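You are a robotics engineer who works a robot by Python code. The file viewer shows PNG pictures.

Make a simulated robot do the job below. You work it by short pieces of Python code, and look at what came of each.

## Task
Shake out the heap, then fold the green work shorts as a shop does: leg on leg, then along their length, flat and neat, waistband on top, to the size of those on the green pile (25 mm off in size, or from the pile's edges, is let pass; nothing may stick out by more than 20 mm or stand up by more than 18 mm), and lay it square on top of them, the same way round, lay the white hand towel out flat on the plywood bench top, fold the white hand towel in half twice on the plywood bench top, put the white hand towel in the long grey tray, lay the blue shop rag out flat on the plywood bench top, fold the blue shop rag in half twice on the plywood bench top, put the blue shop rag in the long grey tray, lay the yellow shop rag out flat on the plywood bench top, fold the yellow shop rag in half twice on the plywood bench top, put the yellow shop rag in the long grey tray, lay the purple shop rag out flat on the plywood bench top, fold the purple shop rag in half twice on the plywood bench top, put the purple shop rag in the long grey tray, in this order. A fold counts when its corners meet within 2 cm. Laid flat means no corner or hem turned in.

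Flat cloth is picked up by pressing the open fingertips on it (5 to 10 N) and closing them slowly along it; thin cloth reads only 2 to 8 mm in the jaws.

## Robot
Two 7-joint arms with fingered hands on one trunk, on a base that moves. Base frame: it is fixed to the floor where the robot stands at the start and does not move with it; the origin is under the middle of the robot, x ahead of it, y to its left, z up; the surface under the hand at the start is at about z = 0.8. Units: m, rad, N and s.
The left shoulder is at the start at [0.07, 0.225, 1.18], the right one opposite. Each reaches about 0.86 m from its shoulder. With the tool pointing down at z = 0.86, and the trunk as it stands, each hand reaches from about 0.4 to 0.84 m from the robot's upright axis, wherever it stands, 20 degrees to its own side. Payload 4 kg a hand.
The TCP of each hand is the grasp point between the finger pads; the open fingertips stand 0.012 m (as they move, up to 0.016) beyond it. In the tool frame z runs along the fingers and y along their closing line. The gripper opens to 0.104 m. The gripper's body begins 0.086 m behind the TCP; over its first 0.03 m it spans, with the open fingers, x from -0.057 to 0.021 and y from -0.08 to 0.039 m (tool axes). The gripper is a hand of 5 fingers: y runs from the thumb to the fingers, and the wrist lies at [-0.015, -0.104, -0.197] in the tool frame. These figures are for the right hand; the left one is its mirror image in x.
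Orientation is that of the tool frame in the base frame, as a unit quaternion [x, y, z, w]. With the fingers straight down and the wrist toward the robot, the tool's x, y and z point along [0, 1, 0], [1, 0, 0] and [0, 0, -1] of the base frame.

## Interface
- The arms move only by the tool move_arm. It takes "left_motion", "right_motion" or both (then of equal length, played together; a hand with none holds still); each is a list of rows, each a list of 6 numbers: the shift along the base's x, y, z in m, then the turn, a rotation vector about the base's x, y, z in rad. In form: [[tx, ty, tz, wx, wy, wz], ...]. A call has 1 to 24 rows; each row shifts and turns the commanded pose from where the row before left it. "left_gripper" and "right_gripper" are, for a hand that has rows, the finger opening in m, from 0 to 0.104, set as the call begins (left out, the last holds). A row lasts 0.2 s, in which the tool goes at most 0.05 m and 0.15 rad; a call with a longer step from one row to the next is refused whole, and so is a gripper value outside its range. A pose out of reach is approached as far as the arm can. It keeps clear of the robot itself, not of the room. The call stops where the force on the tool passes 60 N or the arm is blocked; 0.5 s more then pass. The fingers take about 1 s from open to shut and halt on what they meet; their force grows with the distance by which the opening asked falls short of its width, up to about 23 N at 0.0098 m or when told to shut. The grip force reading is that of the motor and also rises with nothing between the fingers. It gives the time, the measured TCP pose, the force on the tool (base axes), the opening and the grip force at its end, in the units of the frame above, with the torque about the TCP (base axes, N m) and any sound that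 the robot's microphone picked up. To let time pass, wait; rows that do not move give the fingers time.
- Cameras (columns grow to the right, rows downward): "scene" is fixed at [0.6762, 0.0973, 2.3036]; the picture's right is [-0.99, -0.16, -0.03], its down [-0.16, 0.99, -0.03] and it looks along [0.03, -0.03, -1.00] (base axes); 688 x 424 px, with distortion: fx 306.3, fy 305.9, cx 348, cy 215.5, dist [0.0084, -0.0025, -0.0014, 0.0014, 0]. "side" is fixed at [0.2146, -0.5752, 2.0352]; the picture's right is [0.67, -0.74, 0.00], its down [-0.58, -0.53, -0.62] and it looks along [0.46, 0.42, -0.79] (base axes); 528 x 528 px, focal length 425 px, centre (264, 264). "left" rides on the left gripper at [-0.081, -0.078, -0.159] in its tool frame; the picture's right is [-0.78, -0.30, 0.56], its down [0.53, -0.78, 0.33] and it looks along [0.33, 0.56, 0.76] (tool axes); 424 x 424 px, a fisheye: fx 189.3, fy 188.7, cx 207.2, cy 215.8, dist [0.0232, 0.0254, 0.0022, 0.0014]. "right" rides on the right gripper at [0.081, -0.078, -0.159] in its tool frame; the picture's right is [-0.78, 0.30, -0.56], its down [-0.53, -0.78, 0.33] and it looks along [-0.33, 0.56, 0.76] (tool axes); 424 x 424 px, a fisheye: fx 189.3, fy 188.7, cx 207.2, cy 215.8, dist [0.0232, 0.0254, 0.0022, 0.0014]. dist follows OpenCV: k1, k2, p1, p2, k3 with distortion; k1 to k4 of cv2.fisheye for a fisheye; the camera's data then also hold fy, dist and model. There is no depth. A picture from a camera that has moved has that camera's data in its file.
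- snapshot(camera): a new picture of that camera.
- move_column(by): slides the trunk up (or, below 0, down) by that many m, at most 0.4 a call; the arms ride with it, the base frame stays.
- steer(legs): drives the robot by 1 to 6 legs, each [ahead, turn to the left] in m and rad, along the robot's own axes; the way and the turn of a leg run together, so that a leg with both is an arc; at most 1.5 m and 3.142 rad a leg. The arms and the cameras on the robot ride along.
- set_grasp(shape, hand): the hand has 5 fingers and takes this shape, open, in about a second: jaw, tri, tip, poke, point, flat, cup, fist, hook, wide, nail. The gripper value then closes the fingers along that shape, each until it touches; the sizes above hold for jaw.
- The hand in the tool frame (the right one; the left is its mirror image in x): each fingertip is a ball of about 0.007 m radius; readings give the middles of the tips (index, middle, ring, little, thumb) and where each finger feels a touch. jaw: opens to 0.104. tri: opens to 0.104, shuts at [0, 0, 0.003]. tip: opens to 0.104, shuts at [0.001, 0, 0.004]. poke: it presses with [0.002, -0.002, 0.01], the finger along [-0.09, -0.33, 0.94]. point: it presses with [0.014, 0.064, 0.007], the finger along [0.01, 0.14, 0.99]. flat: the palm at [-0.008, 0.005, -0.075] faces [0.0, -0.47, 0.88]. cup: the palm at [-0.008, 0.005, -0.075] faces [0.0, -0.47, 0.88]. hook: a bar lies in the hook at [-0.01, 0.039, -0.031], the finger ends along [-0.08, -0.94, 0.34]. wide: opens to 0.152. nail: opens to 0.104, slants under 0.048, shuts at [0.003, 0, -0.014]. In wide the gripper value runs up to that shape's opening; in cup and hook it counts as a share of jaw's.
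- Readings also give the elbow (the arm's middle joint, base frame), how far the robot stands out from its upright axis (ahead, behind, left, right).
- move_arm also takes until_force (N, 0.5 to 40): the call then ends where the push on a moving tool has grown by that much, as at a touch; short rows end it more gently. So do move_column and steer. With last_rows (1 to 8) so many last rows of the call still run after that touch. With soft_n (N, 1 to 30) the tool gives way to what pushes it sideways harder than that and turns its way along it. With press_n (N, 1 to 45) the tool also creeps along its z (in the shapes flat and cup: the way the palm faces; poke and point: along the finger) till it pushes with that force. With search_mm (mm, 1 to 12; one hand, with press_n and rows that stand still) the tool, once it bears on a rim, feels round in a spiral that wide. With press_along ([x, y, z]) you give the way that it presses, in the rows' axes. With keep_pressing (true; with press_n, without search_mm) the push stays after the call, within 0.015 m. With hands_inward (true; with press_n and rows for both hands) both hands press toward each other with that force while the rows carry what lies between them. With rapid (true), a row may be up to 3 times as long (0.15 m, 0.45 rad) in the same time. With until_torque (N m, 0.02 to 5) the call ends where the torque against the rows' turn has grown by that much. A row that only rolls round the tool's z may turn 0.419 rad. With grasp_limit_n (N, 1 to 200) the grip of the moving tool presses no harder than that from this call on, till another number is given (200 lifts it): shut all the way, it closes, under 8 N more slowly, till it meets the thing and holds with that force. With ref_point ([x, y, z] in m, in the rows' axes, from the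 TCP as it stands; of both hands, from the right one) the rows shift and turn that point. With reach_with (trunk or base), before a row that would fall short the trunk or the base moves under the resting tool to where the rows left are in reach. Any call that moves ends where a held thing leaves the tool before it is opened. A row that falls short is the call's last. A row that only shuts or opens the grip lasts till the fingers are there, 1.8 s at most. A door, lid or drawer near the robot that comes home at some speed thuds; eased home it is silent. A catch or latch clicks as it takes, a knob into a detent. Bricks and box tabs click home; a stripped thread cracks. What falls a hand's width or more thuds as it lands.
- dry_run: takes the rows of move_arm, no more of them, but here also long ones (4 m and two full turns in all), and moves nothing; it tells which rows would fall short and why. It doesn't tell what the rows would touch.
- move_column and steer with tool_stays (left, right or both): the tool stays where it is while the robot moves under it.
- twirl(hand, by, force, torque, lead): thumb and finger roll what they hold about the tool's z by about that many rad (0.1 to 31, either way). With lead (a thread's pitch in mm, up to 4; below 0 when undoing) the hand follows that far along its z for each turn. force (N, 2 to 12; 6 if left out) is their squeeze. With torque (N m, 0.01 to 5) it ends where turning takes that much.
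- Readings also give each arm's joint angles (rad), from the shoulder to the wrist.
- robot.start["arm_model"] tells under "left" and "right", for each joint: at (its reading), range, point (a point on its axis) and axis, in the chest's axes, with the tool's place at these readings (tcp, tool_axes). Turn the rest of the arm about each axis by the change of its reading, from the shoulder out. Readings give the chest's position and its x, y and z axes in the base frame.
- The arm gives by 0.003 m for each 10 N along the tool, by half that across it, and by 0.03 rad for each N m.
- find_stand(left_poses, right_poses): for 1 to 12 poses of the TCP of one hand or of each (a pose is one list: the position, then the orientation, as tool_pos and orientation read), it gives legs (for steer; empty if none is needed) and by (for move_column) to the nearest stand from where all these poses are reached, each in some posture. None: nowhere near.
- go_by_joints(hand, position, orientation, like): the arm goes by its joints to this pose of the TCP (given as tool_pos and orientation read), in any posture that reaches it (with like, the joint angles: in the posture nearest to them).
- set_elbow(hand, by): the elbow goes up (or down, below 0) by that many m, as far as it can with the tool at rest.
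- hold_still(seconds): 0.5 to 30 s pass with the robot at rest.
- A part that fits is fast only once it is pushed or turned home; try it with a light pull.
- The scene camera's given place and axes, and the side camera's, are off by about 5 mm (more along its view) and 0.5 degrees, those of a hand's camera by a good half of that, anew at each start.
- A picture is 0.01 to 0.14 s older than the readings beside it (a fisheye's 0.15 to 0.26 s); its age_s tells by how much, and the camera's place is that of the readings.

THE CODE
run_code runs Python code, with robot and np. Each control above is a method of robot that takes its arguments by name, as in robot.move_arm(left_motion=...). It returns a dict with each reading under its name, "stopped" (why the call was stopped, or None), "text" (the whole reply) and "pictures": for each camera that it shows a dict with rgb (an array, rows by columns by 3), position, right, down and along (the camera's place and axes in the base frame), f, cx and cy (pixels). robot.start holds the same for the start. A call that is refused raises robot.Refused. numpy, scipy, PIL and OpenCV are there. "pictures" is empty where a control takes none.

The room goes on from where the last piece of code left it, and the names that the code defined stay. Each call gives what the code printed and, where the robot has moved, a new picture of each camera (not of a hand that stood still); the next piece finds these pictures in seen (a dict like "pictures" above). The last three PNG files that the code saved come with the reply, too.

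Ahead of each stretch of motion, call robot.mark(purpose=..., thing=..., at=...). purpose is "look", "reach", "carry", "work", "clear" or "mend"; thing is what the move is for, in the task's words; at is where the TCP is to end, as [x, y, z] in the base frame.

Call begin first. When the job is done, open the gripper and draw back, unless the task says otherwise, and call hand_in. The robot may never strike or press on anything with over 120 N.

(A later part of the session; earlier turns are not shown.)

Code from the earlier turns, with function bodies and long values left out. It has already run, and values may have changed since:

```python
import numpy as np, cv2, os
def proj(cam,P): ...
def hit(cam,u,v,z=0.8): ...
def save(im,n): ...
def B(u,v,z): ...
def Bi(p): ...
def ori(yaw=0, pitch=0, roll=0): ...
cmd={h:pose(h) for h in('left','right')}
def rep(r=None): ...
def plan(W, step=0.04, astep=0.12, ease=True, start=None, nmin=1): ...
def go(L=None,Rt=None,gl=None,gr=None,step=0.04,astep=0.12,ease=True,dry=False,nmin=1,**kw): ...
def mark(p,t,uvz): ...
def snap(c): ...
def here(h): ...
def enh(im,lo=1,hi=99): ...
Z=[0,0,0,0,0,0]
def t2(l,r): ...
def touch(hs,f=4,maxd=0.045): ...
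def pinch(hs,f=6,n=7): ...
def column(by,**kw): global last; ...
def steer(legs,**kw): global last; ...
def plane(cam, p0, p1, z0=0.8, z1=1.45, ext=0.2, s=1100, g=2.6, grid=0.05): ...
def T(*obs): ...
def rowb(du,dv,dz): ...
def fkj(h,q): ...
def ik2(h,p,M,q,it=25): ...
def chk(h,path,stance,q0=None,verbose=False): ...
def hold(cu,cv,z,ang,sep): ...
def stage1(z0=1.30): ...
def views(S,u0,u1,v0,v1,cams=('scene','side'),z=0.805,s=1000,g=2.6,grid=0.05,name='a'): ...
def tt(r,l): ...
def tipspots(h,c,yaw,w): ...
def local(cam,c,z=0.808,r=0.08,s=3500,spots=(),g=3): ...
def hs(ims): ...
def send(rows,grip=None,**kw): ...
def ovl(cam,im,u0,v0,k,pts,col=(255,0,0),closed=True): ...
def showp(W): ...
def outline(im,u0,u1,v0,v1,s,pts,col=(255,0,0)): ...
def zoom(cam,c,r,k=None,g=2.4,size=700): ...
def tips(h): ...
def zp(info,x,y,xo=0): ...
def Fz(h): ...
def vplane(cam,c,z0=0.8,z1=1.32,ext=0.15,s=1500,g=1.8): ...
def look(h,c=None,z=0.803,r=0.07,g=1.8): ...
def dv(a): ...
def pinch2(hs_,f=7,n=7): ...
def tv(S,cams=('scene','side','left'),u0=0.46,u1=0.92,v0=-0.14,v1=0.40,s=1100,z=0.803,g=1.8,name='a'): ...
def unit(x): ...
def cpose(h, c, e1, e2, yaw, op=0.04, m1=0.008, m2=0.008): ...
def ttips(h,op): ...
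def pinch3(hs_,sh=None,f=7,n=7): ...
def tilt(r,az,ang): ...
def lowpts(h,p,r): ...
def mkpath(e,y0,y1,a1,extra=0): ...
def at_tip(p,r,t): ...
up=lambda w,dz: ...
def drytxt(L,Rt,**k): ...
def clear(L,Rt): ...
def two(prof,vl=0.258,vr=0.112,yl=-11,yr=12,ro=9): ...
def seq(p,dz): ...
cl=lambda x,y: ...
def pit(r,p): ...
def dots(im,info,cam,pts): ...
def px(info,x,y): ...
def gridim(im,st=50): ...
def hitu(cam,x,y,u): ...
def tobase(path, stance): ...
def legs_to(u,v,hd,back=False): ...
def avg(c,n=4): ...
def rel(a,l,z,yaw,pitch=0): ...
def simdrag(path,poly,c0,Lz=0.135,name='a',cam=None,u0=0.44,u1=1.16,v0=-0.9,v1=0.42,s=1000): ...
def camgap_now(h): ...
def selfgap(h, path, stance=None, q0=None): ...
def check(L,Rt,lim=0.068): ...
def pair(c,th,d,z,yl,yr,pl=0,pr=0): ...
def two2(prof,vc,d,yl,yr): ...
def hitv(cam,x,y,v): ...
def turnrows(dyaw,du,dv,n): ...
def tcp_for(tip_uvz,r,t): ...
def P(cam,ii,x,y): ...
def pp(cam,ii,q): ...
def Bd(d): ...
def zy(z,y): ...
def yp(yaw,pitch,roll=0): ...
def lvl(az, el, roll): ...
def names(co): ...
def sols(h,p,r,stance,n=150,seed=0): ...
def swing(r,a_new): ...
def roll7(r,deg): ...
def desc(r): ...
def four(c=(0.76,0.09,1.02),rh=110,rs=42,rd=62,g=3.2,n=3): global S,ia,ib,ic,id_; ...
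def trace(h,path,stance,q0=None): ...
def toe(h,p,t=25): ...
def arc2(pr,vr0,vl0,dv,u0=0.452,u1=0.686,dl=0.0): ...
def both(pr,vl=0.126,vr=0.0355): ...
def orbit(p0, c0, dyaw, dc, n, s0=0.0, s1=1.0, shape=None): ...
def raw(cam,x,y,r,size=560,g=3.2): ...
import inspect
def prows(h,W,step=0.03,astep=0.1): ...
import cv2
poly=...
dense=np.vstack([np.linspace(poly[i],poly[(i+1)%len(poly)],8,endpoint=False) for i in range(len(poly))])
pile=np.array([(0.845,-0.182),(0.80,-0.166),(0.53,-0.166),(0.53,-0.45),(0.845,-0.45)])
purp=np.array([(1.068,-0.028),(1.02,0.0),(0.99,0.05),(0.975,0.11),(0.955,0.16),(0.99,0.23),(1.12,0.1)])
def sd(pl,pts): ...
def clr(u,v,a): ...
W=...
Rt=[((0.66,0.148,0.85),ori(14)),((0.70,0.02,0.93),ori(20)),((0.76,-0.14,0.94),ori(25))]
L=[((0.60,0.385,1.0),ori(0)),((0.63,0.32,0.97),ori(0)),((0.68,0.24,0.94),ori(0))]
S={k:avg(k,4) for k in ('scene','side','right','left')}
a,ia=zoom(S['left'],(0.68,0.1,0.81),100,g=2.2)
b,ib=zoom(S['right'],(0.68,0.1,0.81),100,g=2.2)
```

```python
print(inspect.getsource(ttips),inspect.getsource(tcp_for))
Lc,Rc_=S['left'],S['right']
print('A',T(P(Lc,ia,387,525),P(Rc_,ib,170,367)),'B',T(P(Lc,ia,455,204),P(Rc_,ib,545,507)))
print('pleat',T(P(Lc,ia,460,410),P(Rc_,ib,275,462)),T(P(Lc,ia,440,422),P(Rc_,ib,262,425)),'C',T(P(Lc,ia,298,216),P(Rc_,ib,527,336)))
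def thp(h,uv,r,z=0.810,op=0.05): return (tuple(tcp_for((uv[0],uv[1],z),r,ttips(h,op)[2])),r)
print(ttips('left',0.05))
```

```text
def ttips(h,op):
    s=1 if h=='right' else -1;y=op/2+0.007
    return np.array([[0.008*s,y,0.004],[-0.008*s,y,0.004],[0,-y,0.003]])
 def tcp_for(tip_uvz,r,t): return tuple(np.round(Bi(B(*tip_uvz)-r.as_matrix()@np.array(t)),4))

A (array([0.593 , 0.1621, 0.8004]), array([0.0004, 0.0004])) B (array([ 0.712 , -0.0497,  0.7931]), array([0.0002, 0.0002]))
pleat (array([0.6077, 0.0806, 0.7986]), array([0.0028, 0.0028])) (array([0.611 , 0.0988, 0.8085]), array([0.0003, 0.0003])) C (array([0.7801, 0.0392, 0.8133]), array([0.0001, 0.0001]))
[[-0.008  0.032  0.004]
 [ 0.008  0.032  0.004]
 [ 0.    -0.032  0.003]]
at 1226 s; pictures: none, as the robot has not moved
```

```python
ol0,or0=ori(-12,15),ori(48,15)
L=[((0.625,0.23,0.92),ori(-12,8)),thp('left',(0.6385,0.153),ol0,0.845),thp('left',(0.6385,0.153),ol0,0.815)]
Rt=[((0.70,-0.02,0.93),ori(36,8)),thp('right',(0.7245,0.0),or0,0.845),thp('right',(0.7245,0.0),or0,0.815)]
WL=[((0.61,0.172),ori(-18,15)),((0.55,0.18),ori(-25,15)),((0.478,0.18),ori(-27,15))]
WR=[((0.665,-0.02),ori(40,15)),((0.565,-0.032),ori(30,15)),((0.478,-0.034),ori(27,15))]
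L2=[thp('left',p,q) for p,q in WL];R2=[thp('right',p,q) for p,q in WR]
if check(L+L2,Rt+R2):
    mark('reach','yellow shop rag',L[-1][0])
    go(L,Rt,gl=0.05,gr=0.05,step=0.04)
    send({'left':[Z]*6,'right':[Z]*6},press_n=3);rep();print(tips('left').round(4)[[0,1,4]],tips('right').round(4)[[0,1,4]])
    four((0.68,0.08,0.81),100,36,50,g=2.2)
```

```text
every row is in reach | left cam/forearm [0.107, 0.107, 0.107, 0.107, 0.107, 0.107] | right cam/forearm [0.107, 0.107, 0.107, 0.107, 0.107, 0.107] | hands 0.081
t 1229.5 stopped None base [0.0815, 0.0833, 0.16] chest z 1.2477
  left uvz [0.6687 0.1477 0.8209] yaw -12 z [ 0.25 -0.05 -0.97] F [0.4, -0.1, 1.7] w 0.0494 g 0.1 q [ 0.46  0.42 -0.89  1.67  0.01 -0.95  0.8 ] el [0.31 0.42 0.98]
  right uvz [0.7466 0.0235 0.8201] yaw 48 z [ 0.17  0.19 -0.97] F [1.5, -0.9, 2.3] w 0.0491 g 0.1 q [ 1.02  0.46 -1.46  1.15  1.4  -0.35 -0.28] el [ 0.42 -0.28  1.09]
[[0.6982 0.1329 0.8254]
 [0.7017 0.1499 0.8256]
 [0.6376 0.1537 0.81  ]] [[7.610e-01 5.320e-02 8.244e-01]
 [7.742e-01 4.140e-02 8.245e-01]
 [7.255e-01 7.000e-04 8.083e-01]]
at 1230 s; pictures: scene, right, left, side, a.png, b.png
```

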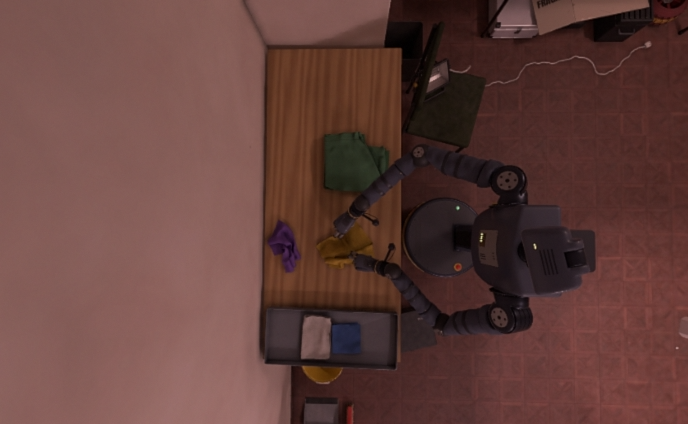

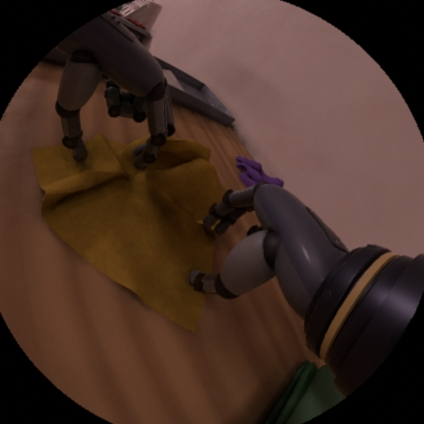

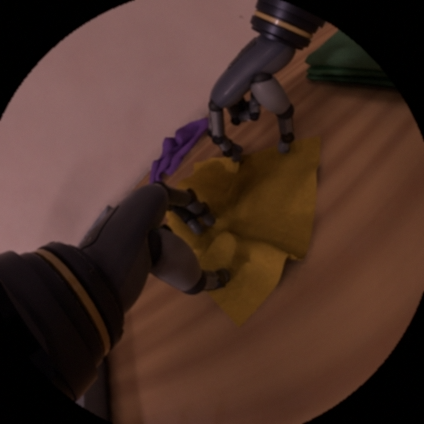

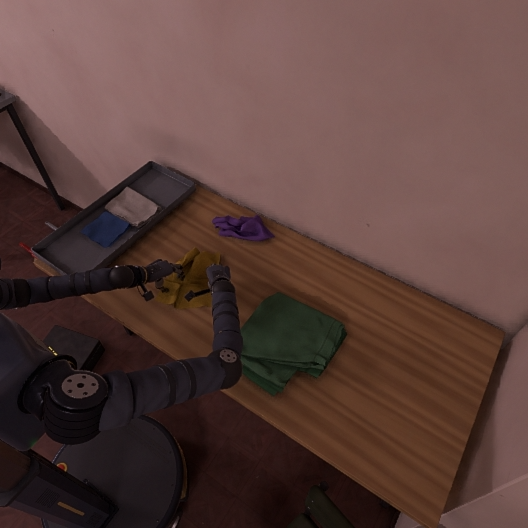

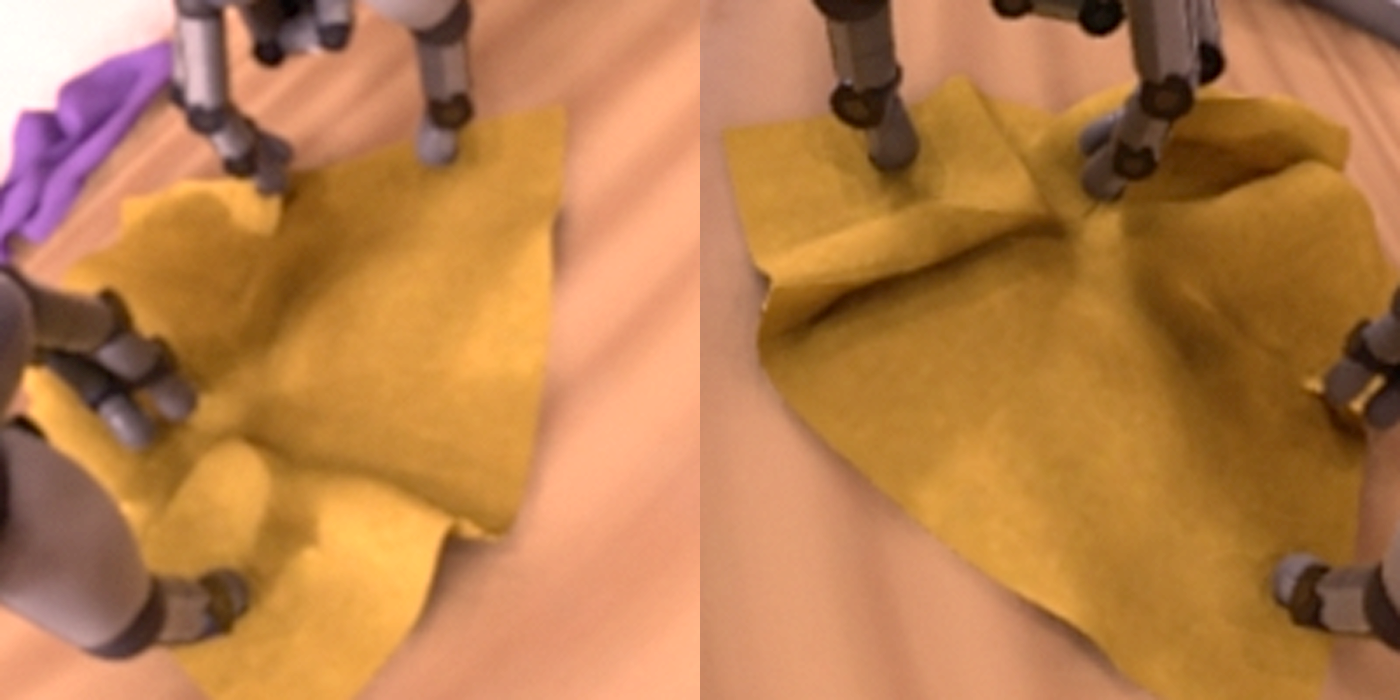

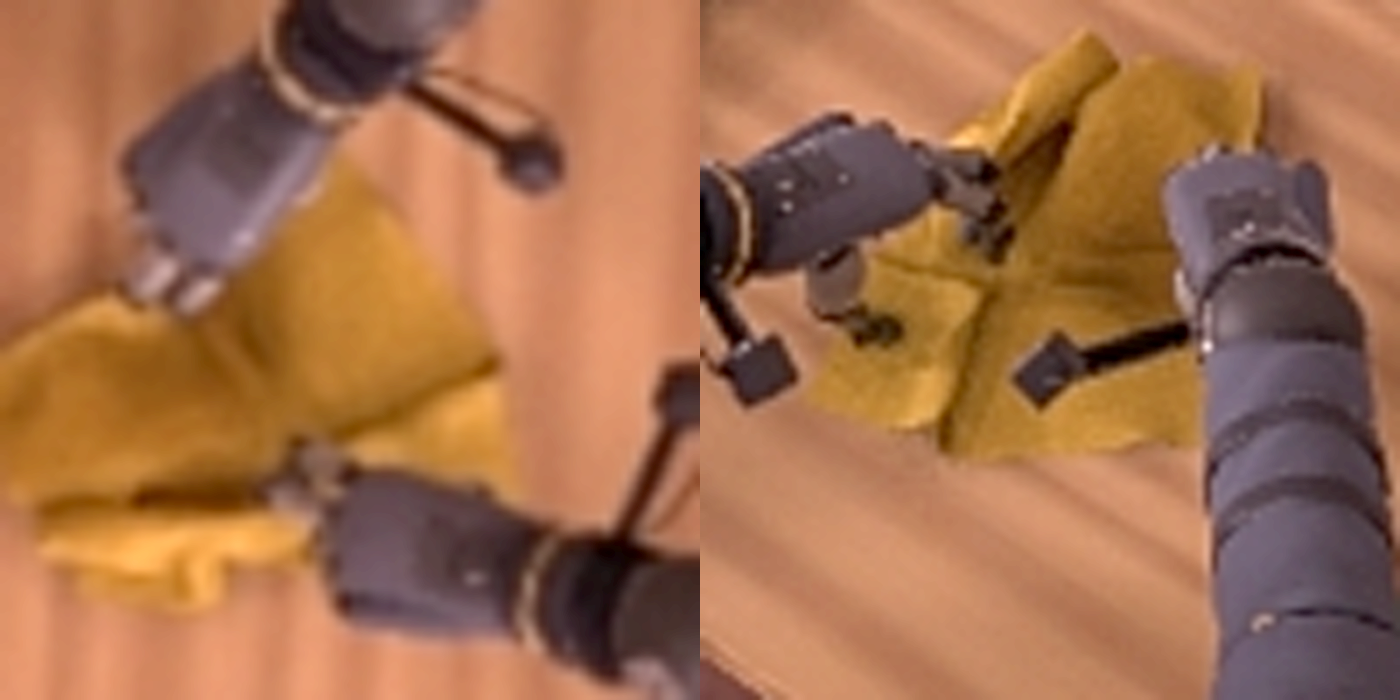

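```python
def prows2(W,step=0.025,astep=0.08):
    WW={h:[((p[0],p[1],Bi(cmd[h][0])[2]),q) for p,q in w] for h,w in W.items()}
    r=plan(WW,step,astep)
    for h in r: r[h][:,2]=0
    return r
mark('work','yellow shop rag',L2[-1][0])
send(prows2({'left':L2[:2],'right':R2[:2]},step=0.018),press_n=3);rep();print(tips('left').round(4)[4],tips('right').round(4)[4])
S={k:avg(k,4) for k in ('scene','side','right','left')}
tv(S,('scene','left','right'),0.44,0.84,-0.11,0.26,s=1250,g=2.2)
```

```text
t 1232.0 stopped None base [0.0816, 0.0833, 0.16] chest z 1.2469
  left uvz [0.5818 0.1657 0.8214] yaw -25 z [ 0.24 -0.11 -0.96] F [5.0, 0.9, 11.4] w 0.0502 g 0.1 q [ 0.31  0.66 -0.92  1.94  0.09 -0.82  0.72] el [0.26 0.49 0.99]
  right uvz [ 0.5938 -0.0142  0.8222] yaw 30 z [ 0.23  0.13 -0.96] F [3.7, 0.3, 16.3] w 0.0513 g 0.1 q [ 0.43  0.7  -1.02  1.9   0.19 -0.75  0.69] el [ 0.29 -0.35  1.01]
[0.5559 0.1792 0.8098] [ 0.5674 -0.0303  0.8104]
at 1232 s; pictures: scene, right, left, side, a.png
```

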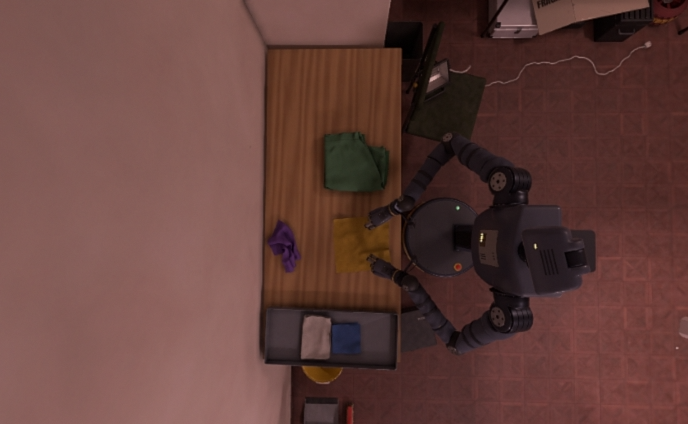

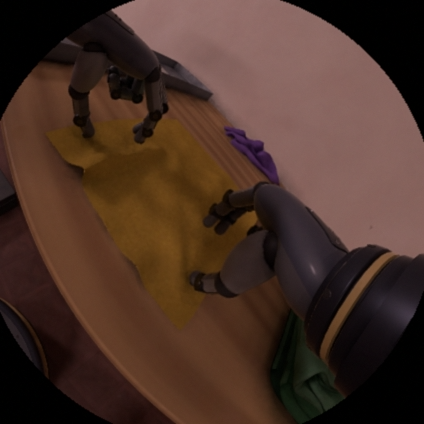

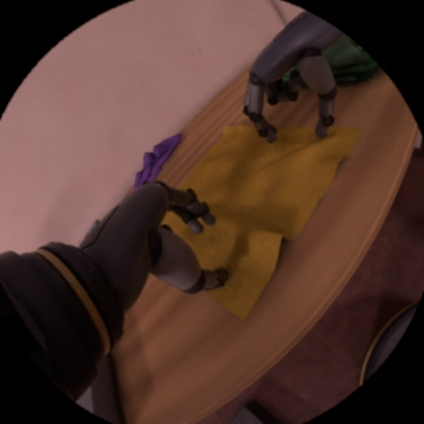

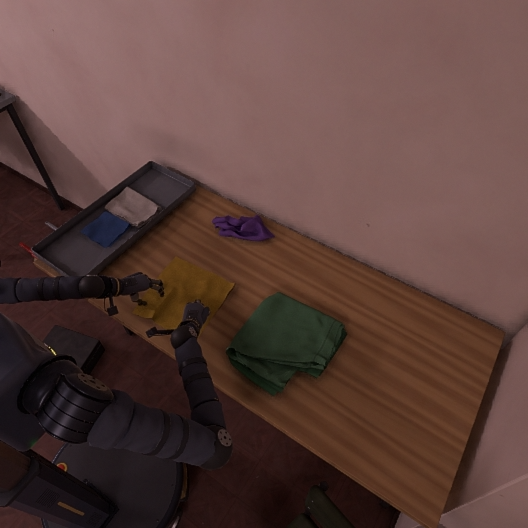

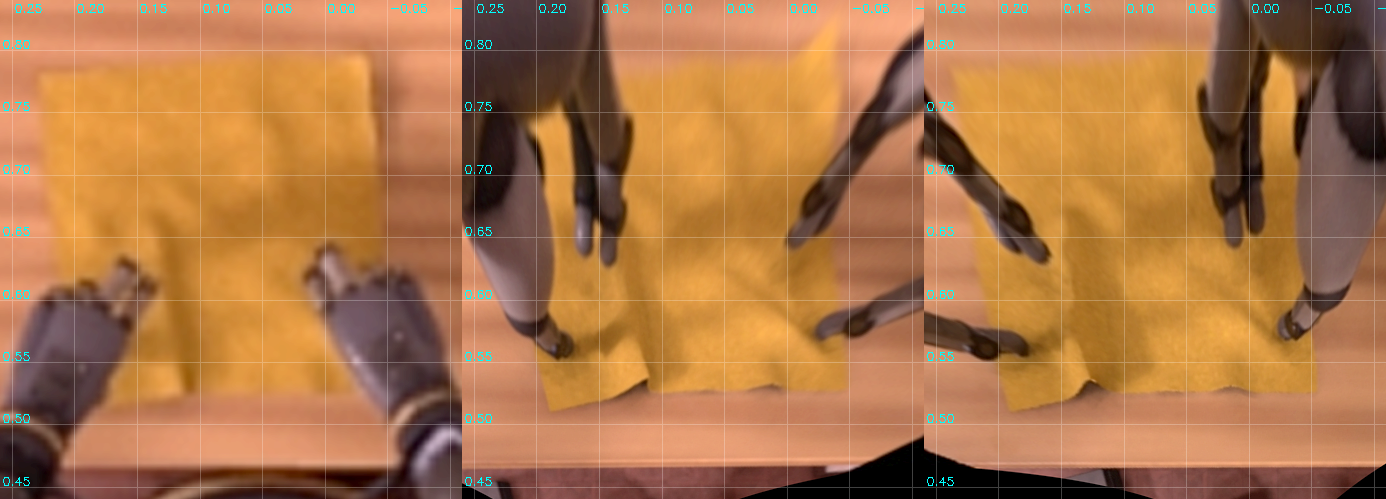

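```python
mark('work','yellow shop rag',(0.585,0.178,0.821))
send({'left':[Z,Z]+[rowb(0.0015,0.004,0)]*3+[Z],'right':[Z]*6},press_n=3);rep();print(tips('left').round(4)[4],tips('right').round(4)[4])
S={k:avg(k,4) for k in ('scene','side','right','left')}
tv(S,('scene','left','right'),0.46,0.86,-0.11,0.26,s=1250,g=2.2)
a,ia=zoom(S['left'],(0.64,0.08,0.81),110,g=2.2);b,ib=zoom(S['right'],(0.64,0.1,0.81),110,g=2.2);save(hs([a,b]),'b')
```

```text
t 1233.7 stopped None base [0.0815, 0.0833, 0.16] chest z 1.2461
  left uvz [0.5827 0.1792 0.8217] yaw -25 z [ 0.23 -0.11 -0.97] F [-1.1, -0.2, 3.2] w 0.0529 g 0.0 q [ 0.32  0.7  -0.91  1.95  0.14 -0.8   0.7 ] el [0.26 0.5  1.  ]
  right uvz [ 0.5903 -0.0162  0.8222] yaw 30 z [ 0.22  0.12 -0.97] F [0.4, 1.0, 1.3] w 0.0519 g 0.1 q [ 0.42  0.7  -1.01  1.91  0.19 -0.76  0.7 ] el [ 0.28 -0.35  1.01]
[0.5526 0.1941 0.8095] [ 0.5622 -0.0326  0.8104]
at 1234 s; pictures: scene, right, left, side, a.png, b.png
```

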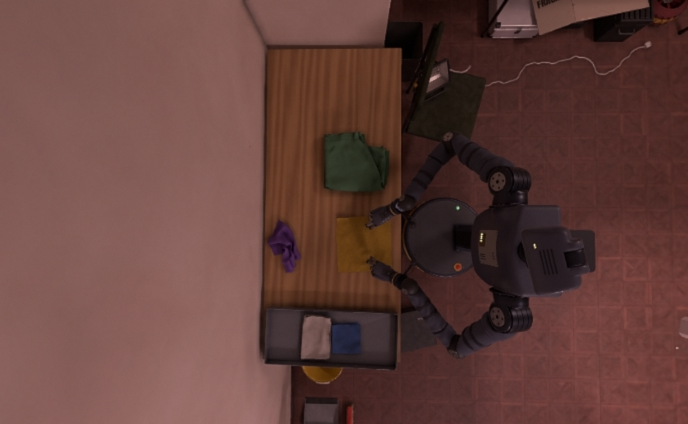

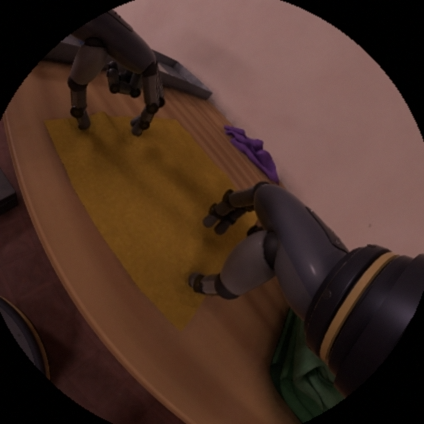

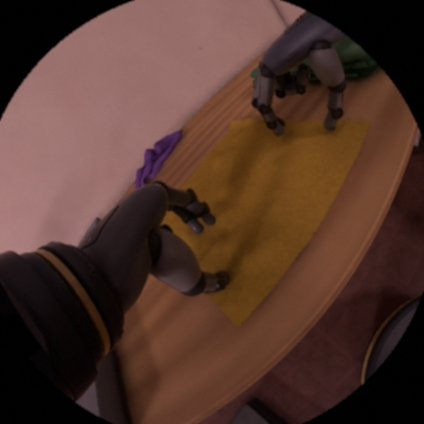

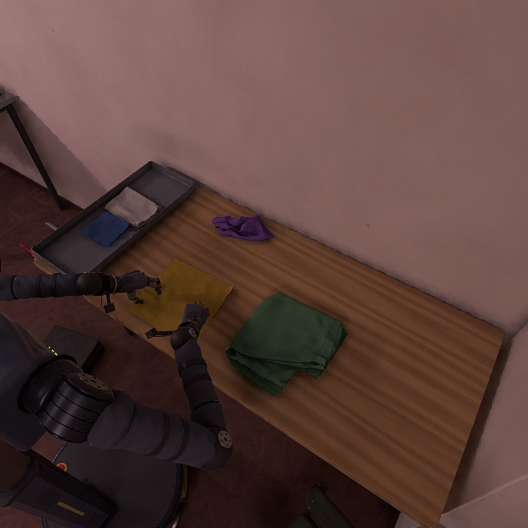

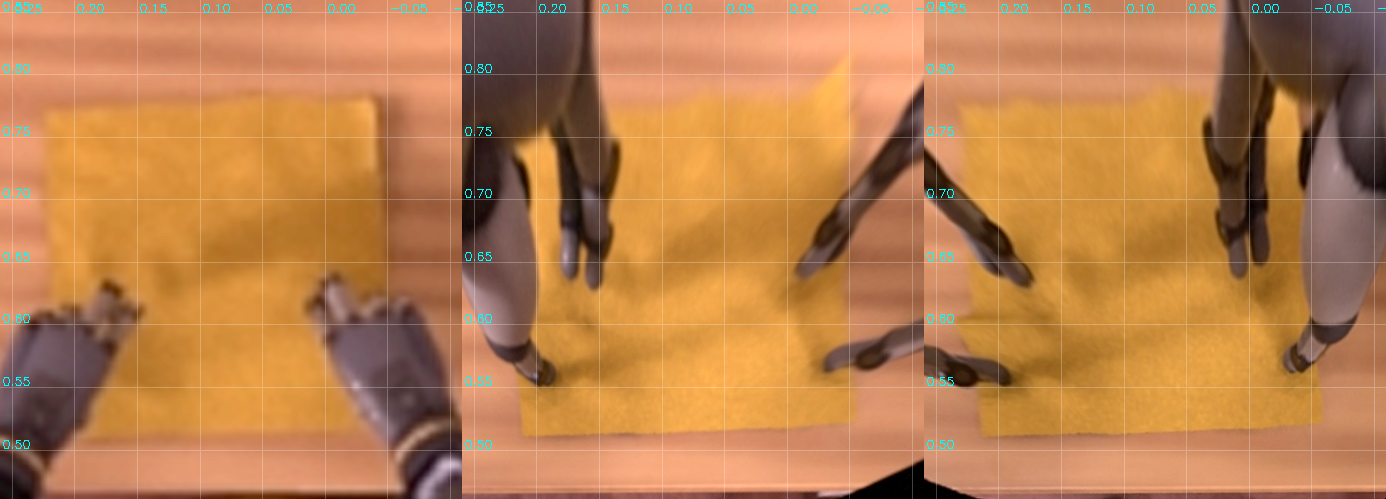

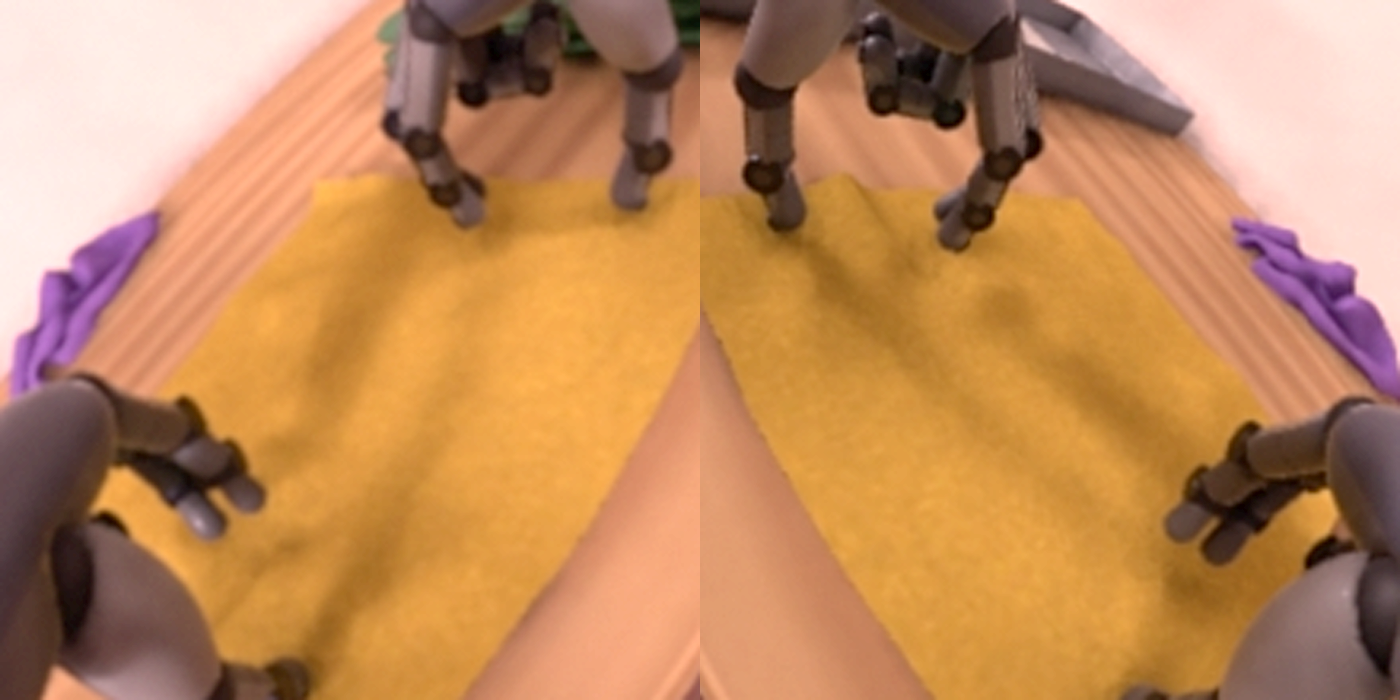

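```python
L=[((0.582,0.181,0.845),ori(-25,15)),((0.585,0.20,0.89),ori(-25,10))]
Rt=[((0.59,-0.018,0.845),ori(30,15)),((0.62,-0.04,0.89),ori(25,10))]
mark('clear','yellow shop rag',L[-1][0])
go(L,Rt,step=0.025);send({'left':[Z]*3,'right':[Z]*3});rep()
S={k:avg(k,6) for k in ('scene','side','right','left')}
tv(S,('scene','side','left'),0.46,0.86,-0.11,0.26,s=1250,g=2.2)
c=(0.775,-0.04,0.805)
a,ia=zoom(S['left'],c,25,size=460,g=2.4);b,ib=zoom(S['right'],c,40,size=460,g=2.4);d,id_=zoom(S['side'],c,14,size=460,g=2.4);save(hs([a,b,d]),'b')
a,ia2=zoom(S['left'],(0.64,0.08,0.81),110,g=2.2);b,ib2=zoom(S['right'],(0.64,0.1,0.81),110,g=2.2);save(hs([a,b]),'c')
```

```text
t 1236.2 stopped None base [0.0815, 0.0833, 0.16] chest z 1.2454
  left uvz [0.5846 0.1983 0.889 ] yaw -25 z [ 0.16 -0.08 -0.98] F [-0.3, 0.3, -0.4] w 0.0502 g 0.0 q [ 0.46  0.78 -0.88  2.09  0.4  -1.01  0.64] el [0.28 0.52 1.04]
  right uvz [ 0.6199 -0.0402  0.8882] yaw 25 z [ 0.16  0.07 -0.98] F [-0.5, -1.0, 0.5] w 0.0499 g 0.0 q [ 0.59  0.73 -0.96  1.98  0.42 -1.01  0.66] el [ 0.32 -0.36  1.04]
at 1236 s; pictures: scene, right, left, side, a.png, b.png, c.png
```

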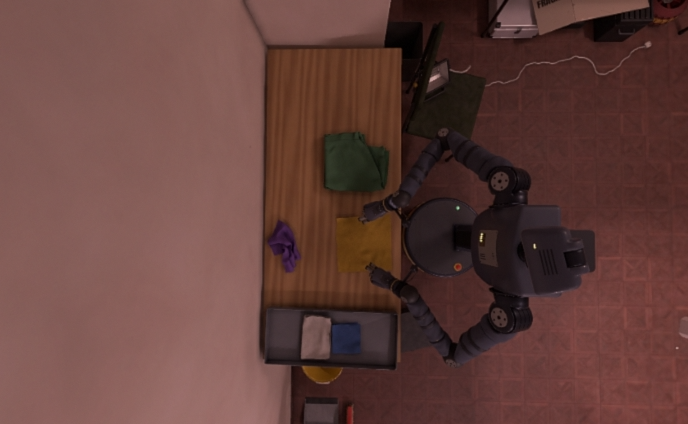

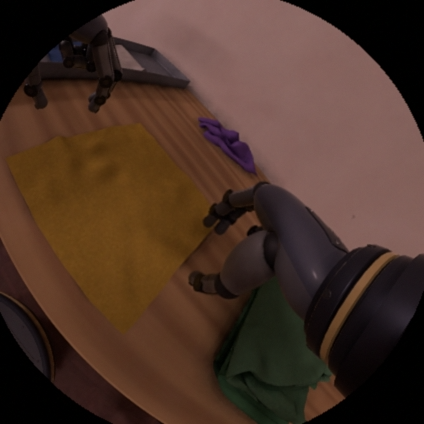

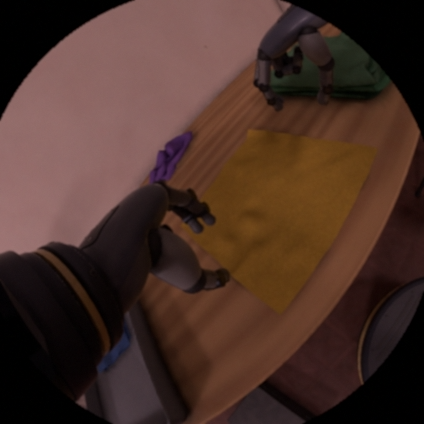

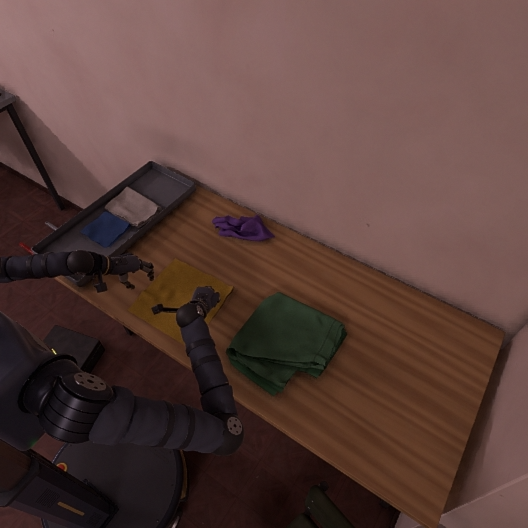

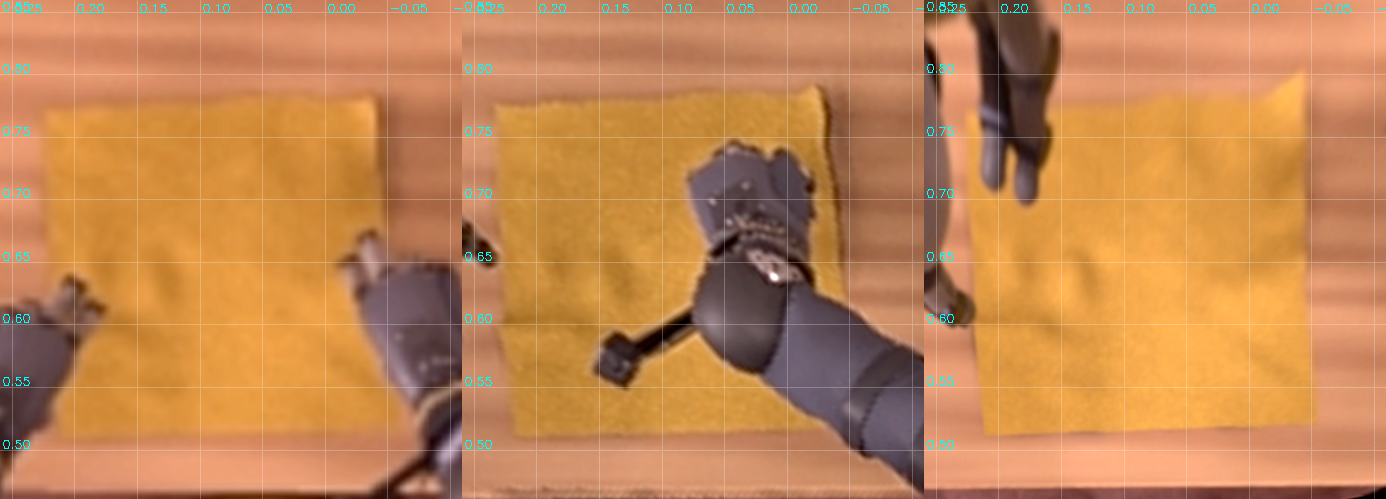

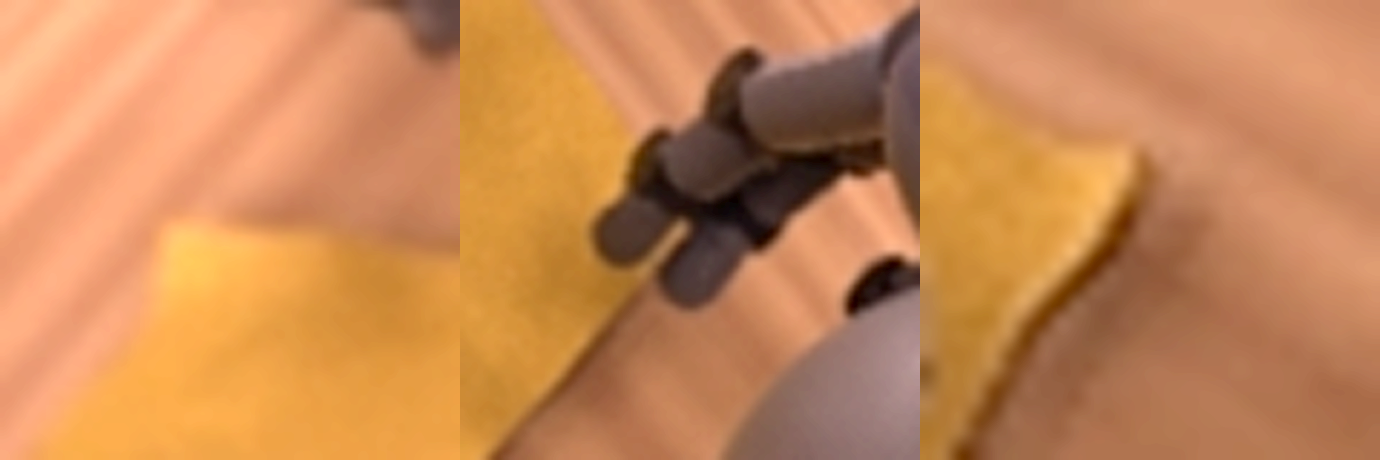

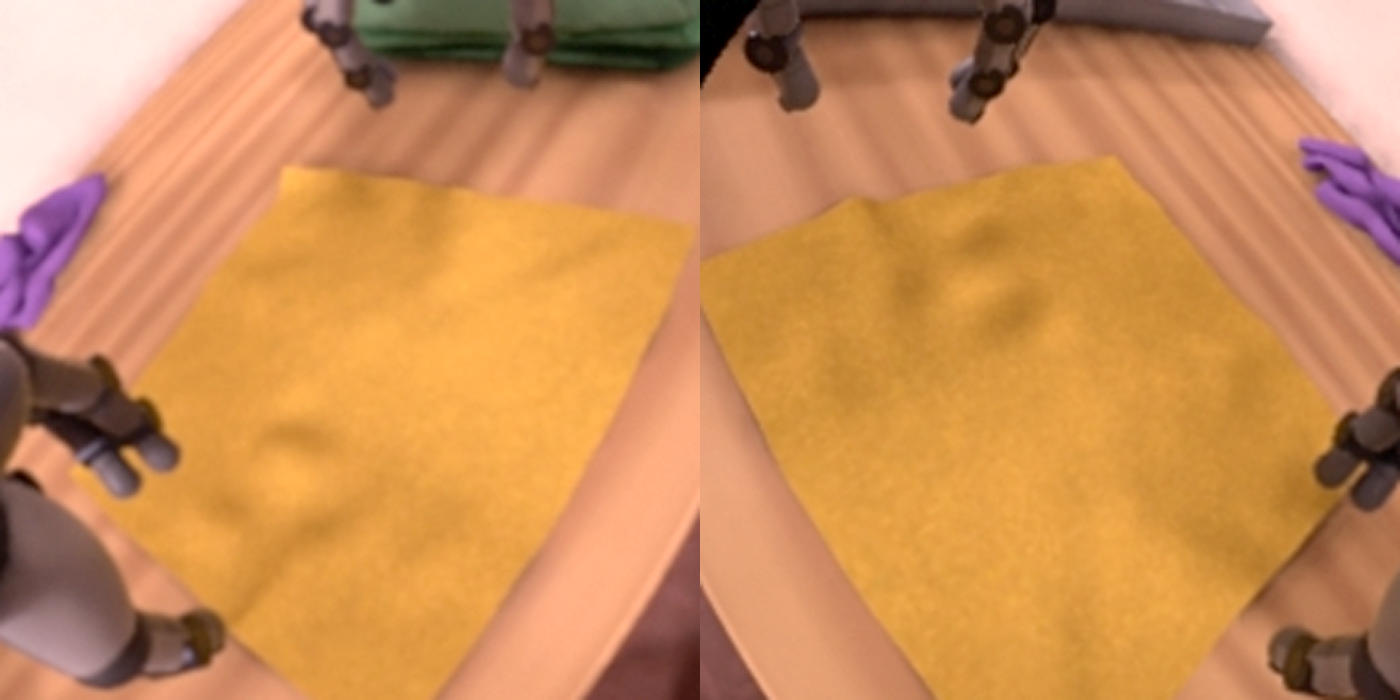

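```python
Lc,Rc_,Dc,Sc=S['left'],S['right'],S['side'],S['scene']
print('C',T(P(Lc,ia,163,220),P(Dc,id_,222,148)))
sp=proj(Sc,B(0.781,-0.04,0.812));print(sp)
for z in (0.803,0.81,0.815,0.82): print(z,Bi(hit(Lc,*px(ia,163,220),z)).round(4),Bi(hit(Dc,*px(id_,222,148),z)).round(4))
print('B',Bi(hit(Lc,*px(ia2,697,228),0.803)).round(4),'D',Bi(hit(Rc_,*px(ib2,413,156),0.803)).round(4),Bi(hit(Lc,*px(ia2,72,472),0.803)).round(4))
print('A',T((Lc,280,312),(Rc_,7,159)),'B',T((Lc,377,149),(Rc_,124,333)))
```

```text
C (array([ 0.7842, -0.0308,  0.8176]), array([0.0007, 0.0007]))
[[335.97771604 217.56389221]]
0.803 [ 0.8055 -0.0446  0.803 ] [ 0.7928 -0.0234  0.803 ]
0.81 [ 0.7948 -0.0379  0.81  ] [ 0.7891 -0.0267  0.81  ]
0.815 [ 0.7871 -0.0332  0.815 ] [ 0.7864 -0.029   0.815 ]
0.82 [ 0.7795 -0.0284  0.82  ] [ 0.7837 -0.0313  0.82  ]
B [ 0.5214 -0.0538  0.803 ] D [0.7727 0.2299 0.803 ] [0.7678 0.2237 0.803 ]
A (array([0.5126, 0.2089, 0.8036]), array([0.0007, 0.0007])) B (array([ 0.5231, -0.0597,  0.7951]), array([0.0007, 0.0007]))
at 1236 s; pictures: none, as the robot has not moved
```

```python
ol0,or0=ori(-22,15),ori(24,15)
L=[thp('left',(0.556,0.187),ol0,0.84),thp('left',(0.556,0.187),ol0,0.814)]
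Rt=[thp('right',(0.564,-0.028),or0,0.84),thp('right',(0.564,-0.028),or0,0.814)]
L2=[thp('left',(0.479,0.187),ol0)];R2=[thp('right',(0.479,-0.028),or0)]
if check(L+L2,Rt+R2):
    mark('reach','yellow shop rag',L[-1][0])
    go(L,Rt,step=0.022)
    send({'left':[Z]*6,'right':[Z]*6},press_n=3);print(tips('left').round(4)[4],tips('right').round(4)[4],Fz('left'),Fz('right'))
    mark('work','yellow shop rag',L2[-1][0])
    r=prows2({'left':L2,'right':R2},step=0.012)
    send({h:np.vstack([r[h],[Z]]) for h in r},press_n=3);rep();print(tips('left').round(4)[4],tips('right').round(4)[4])
S={k:avg(k,4) for k in ('scene','side','right','left')}
tv(S,('scene','left','right'),0.40,0.76,-0.11,0.26,s=1250,g=2.2)
a,ia=zoom(S['left'],(0.45,0.16,0.80),90,g=2.2);b,ib=zoom(S['right'],(0.45,0.0,0.80),90,g=2.2);save(hs([a,b]),'b')
```

```text
every row is in reach | left cam/forearm [0.107, 0.107, 0.107] | right cam/forearm [0.107, 0.107, 0.107] | hands 0.090
[0.5559 0.1877 0.81  ] [ 0.5636 -0.0265  0.8111] 2.0 3.6
t 1241.6 stopped None base [0.0816, 0.0833, 0.16] chest z 1.246
  left uvz [0.5095 0.1744 0.82  ] yaw -22 z [ 0.24 -0.1  -0.97] F [2.8, -0.4, 10.5] w 0.0514 g 0.1 q [ 0.09  0.71 -0.87  2.14 -0.09 -0.9   0.82] el [0.2  0.5  0.99]
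  right uvz [ 0.5071 -0.0158  0.8216] yaw 24 z [ 0.24  0.11 -0.97] F [2.6, 1.0, 11.5] w 0.051 g 0.0 q [ 0.17  0.73 -0.97  2.14 -0.12 -0.92  0.88] el [ 0.23 -0.36  0.99]
[0.4817 0.186  0.8088] [ 0.4786 -0.0284  0.8104]
at 1242 s; pictures: scene, right, left, side, a.png, b.png
```

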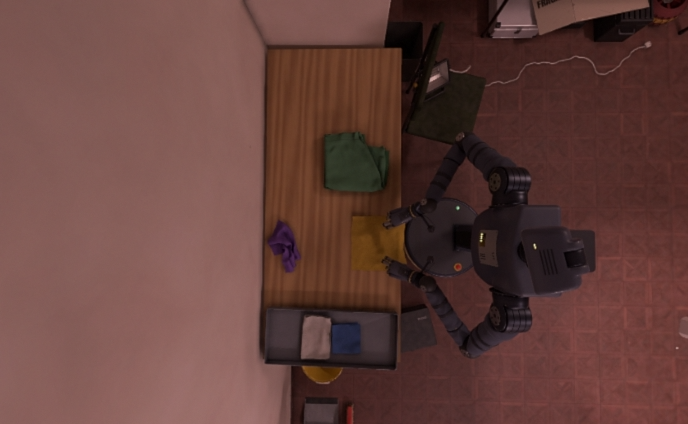

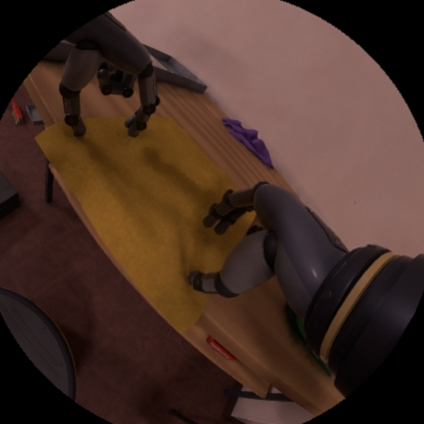

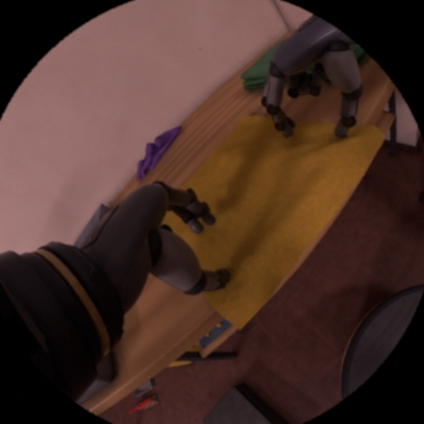

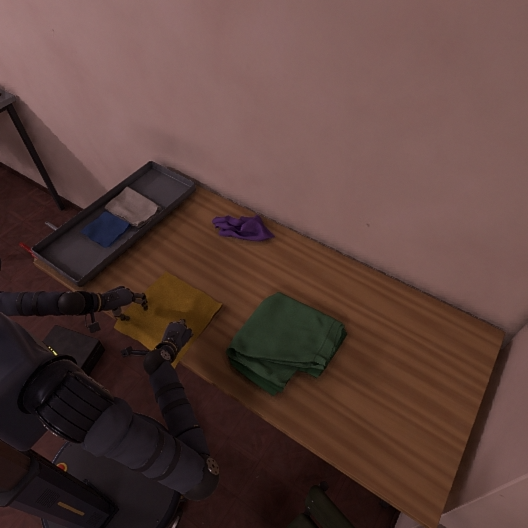

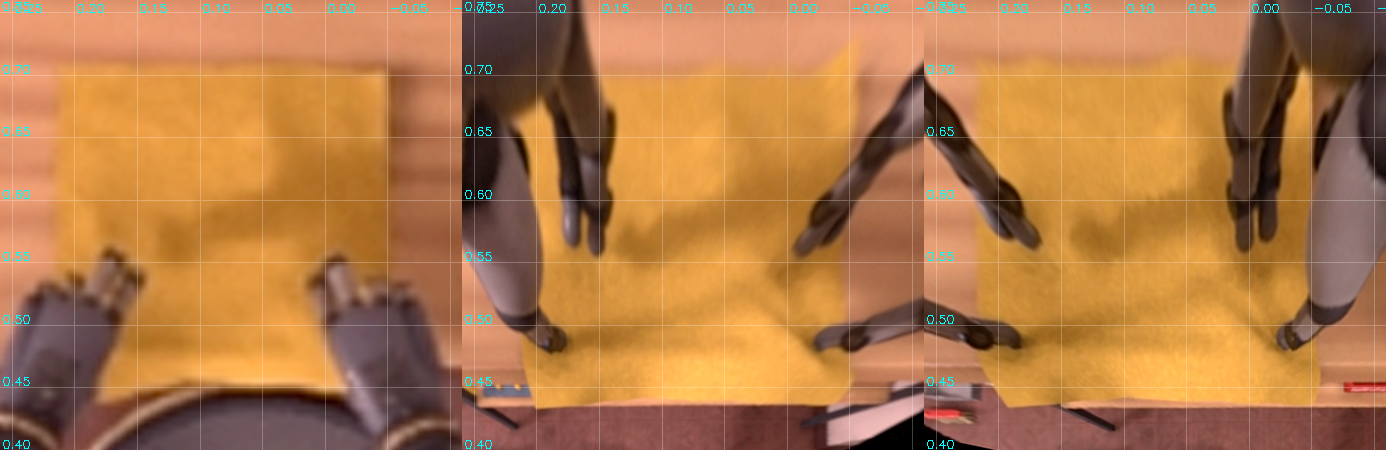

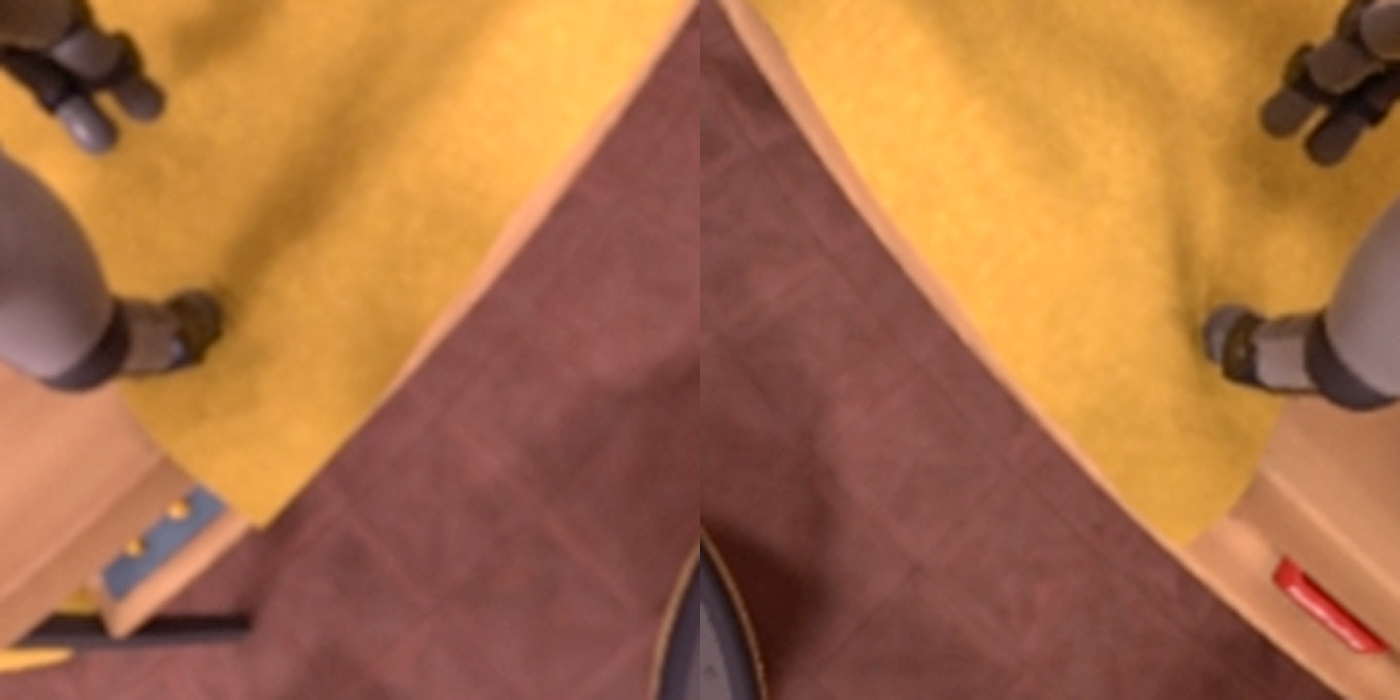

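```python
Lc,Rc_,Dc,Sc=S['left'],S['right'],S['side'],S['scene']
a,ia3=zoom(Lc,(0.44,-0.05,0.79),25,g=2.2);b,ib3=zoom(Rc_,(0.44,0.21,0.79),25,g=2.2);save(hs([a,b]),'a')
print('A',T(P(Lc,ia,262,528),(Rc_,35,139)),'B',T(P(Rc_,ib,490,545),(Lc,385,137)))
def swingin(h,v,v0,u0=0.508):
    s=1 if h=='left' else -1
    return [((u0-0.003,v0,0.848),ori(-22*s,15)),((0.445,v+0.004*s,0.865),toe(h,42)),((0.405,v+0.018*s,0.828),toe(h,70)),((0.418,v+0.015*s,0.80),toe(h,80)),((0.440,v+0.006*s,0.798),toe(h,80))]
L=swingin('left',0.198,0.175);Rt=swingin('right',-0.041,-0.017)
print(check(L,Rt));print(chk('left',L,(0.093,0.07,0.6,1.246)));print(chk('right',Rt,(0.093,0.07,0.6,1.246)))
```

```text
A (array([0.4396, 0.2061, 0.7889]), array([0.0006, 0.0006])) B (array([ 0.4467, -0.0621,  0.782 ]), array([0.0016, 0.0016]))
every row is in reach | left cam/forearm [0.107, 0.107, 0.101, 0.101, 0.102] | right cam/forearm [0.107, 0.106, 0.107, 0.107, 0.107] | hands 0.086
True
e0.000/0.000 x0.32 m0.28 | e0.000/0.000 x0.34 m0.35 | e0.000/0.000 x0.46 m0.24 | e0.000/0.000 x0.52 m0.27 | e0.000/0.000 x0.53 m0.29
e0.000/0.000 x0.32 m0.28 | e0.000/0.000 x0.33 m0.34 | e0.000/0.000 x0.46 m0.28 | e0.000/0.000 x0.52 m0.22 | e0.000/0.000 x0.53 m0.24
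at 1242 s; pictures: scene, side, a.png
```

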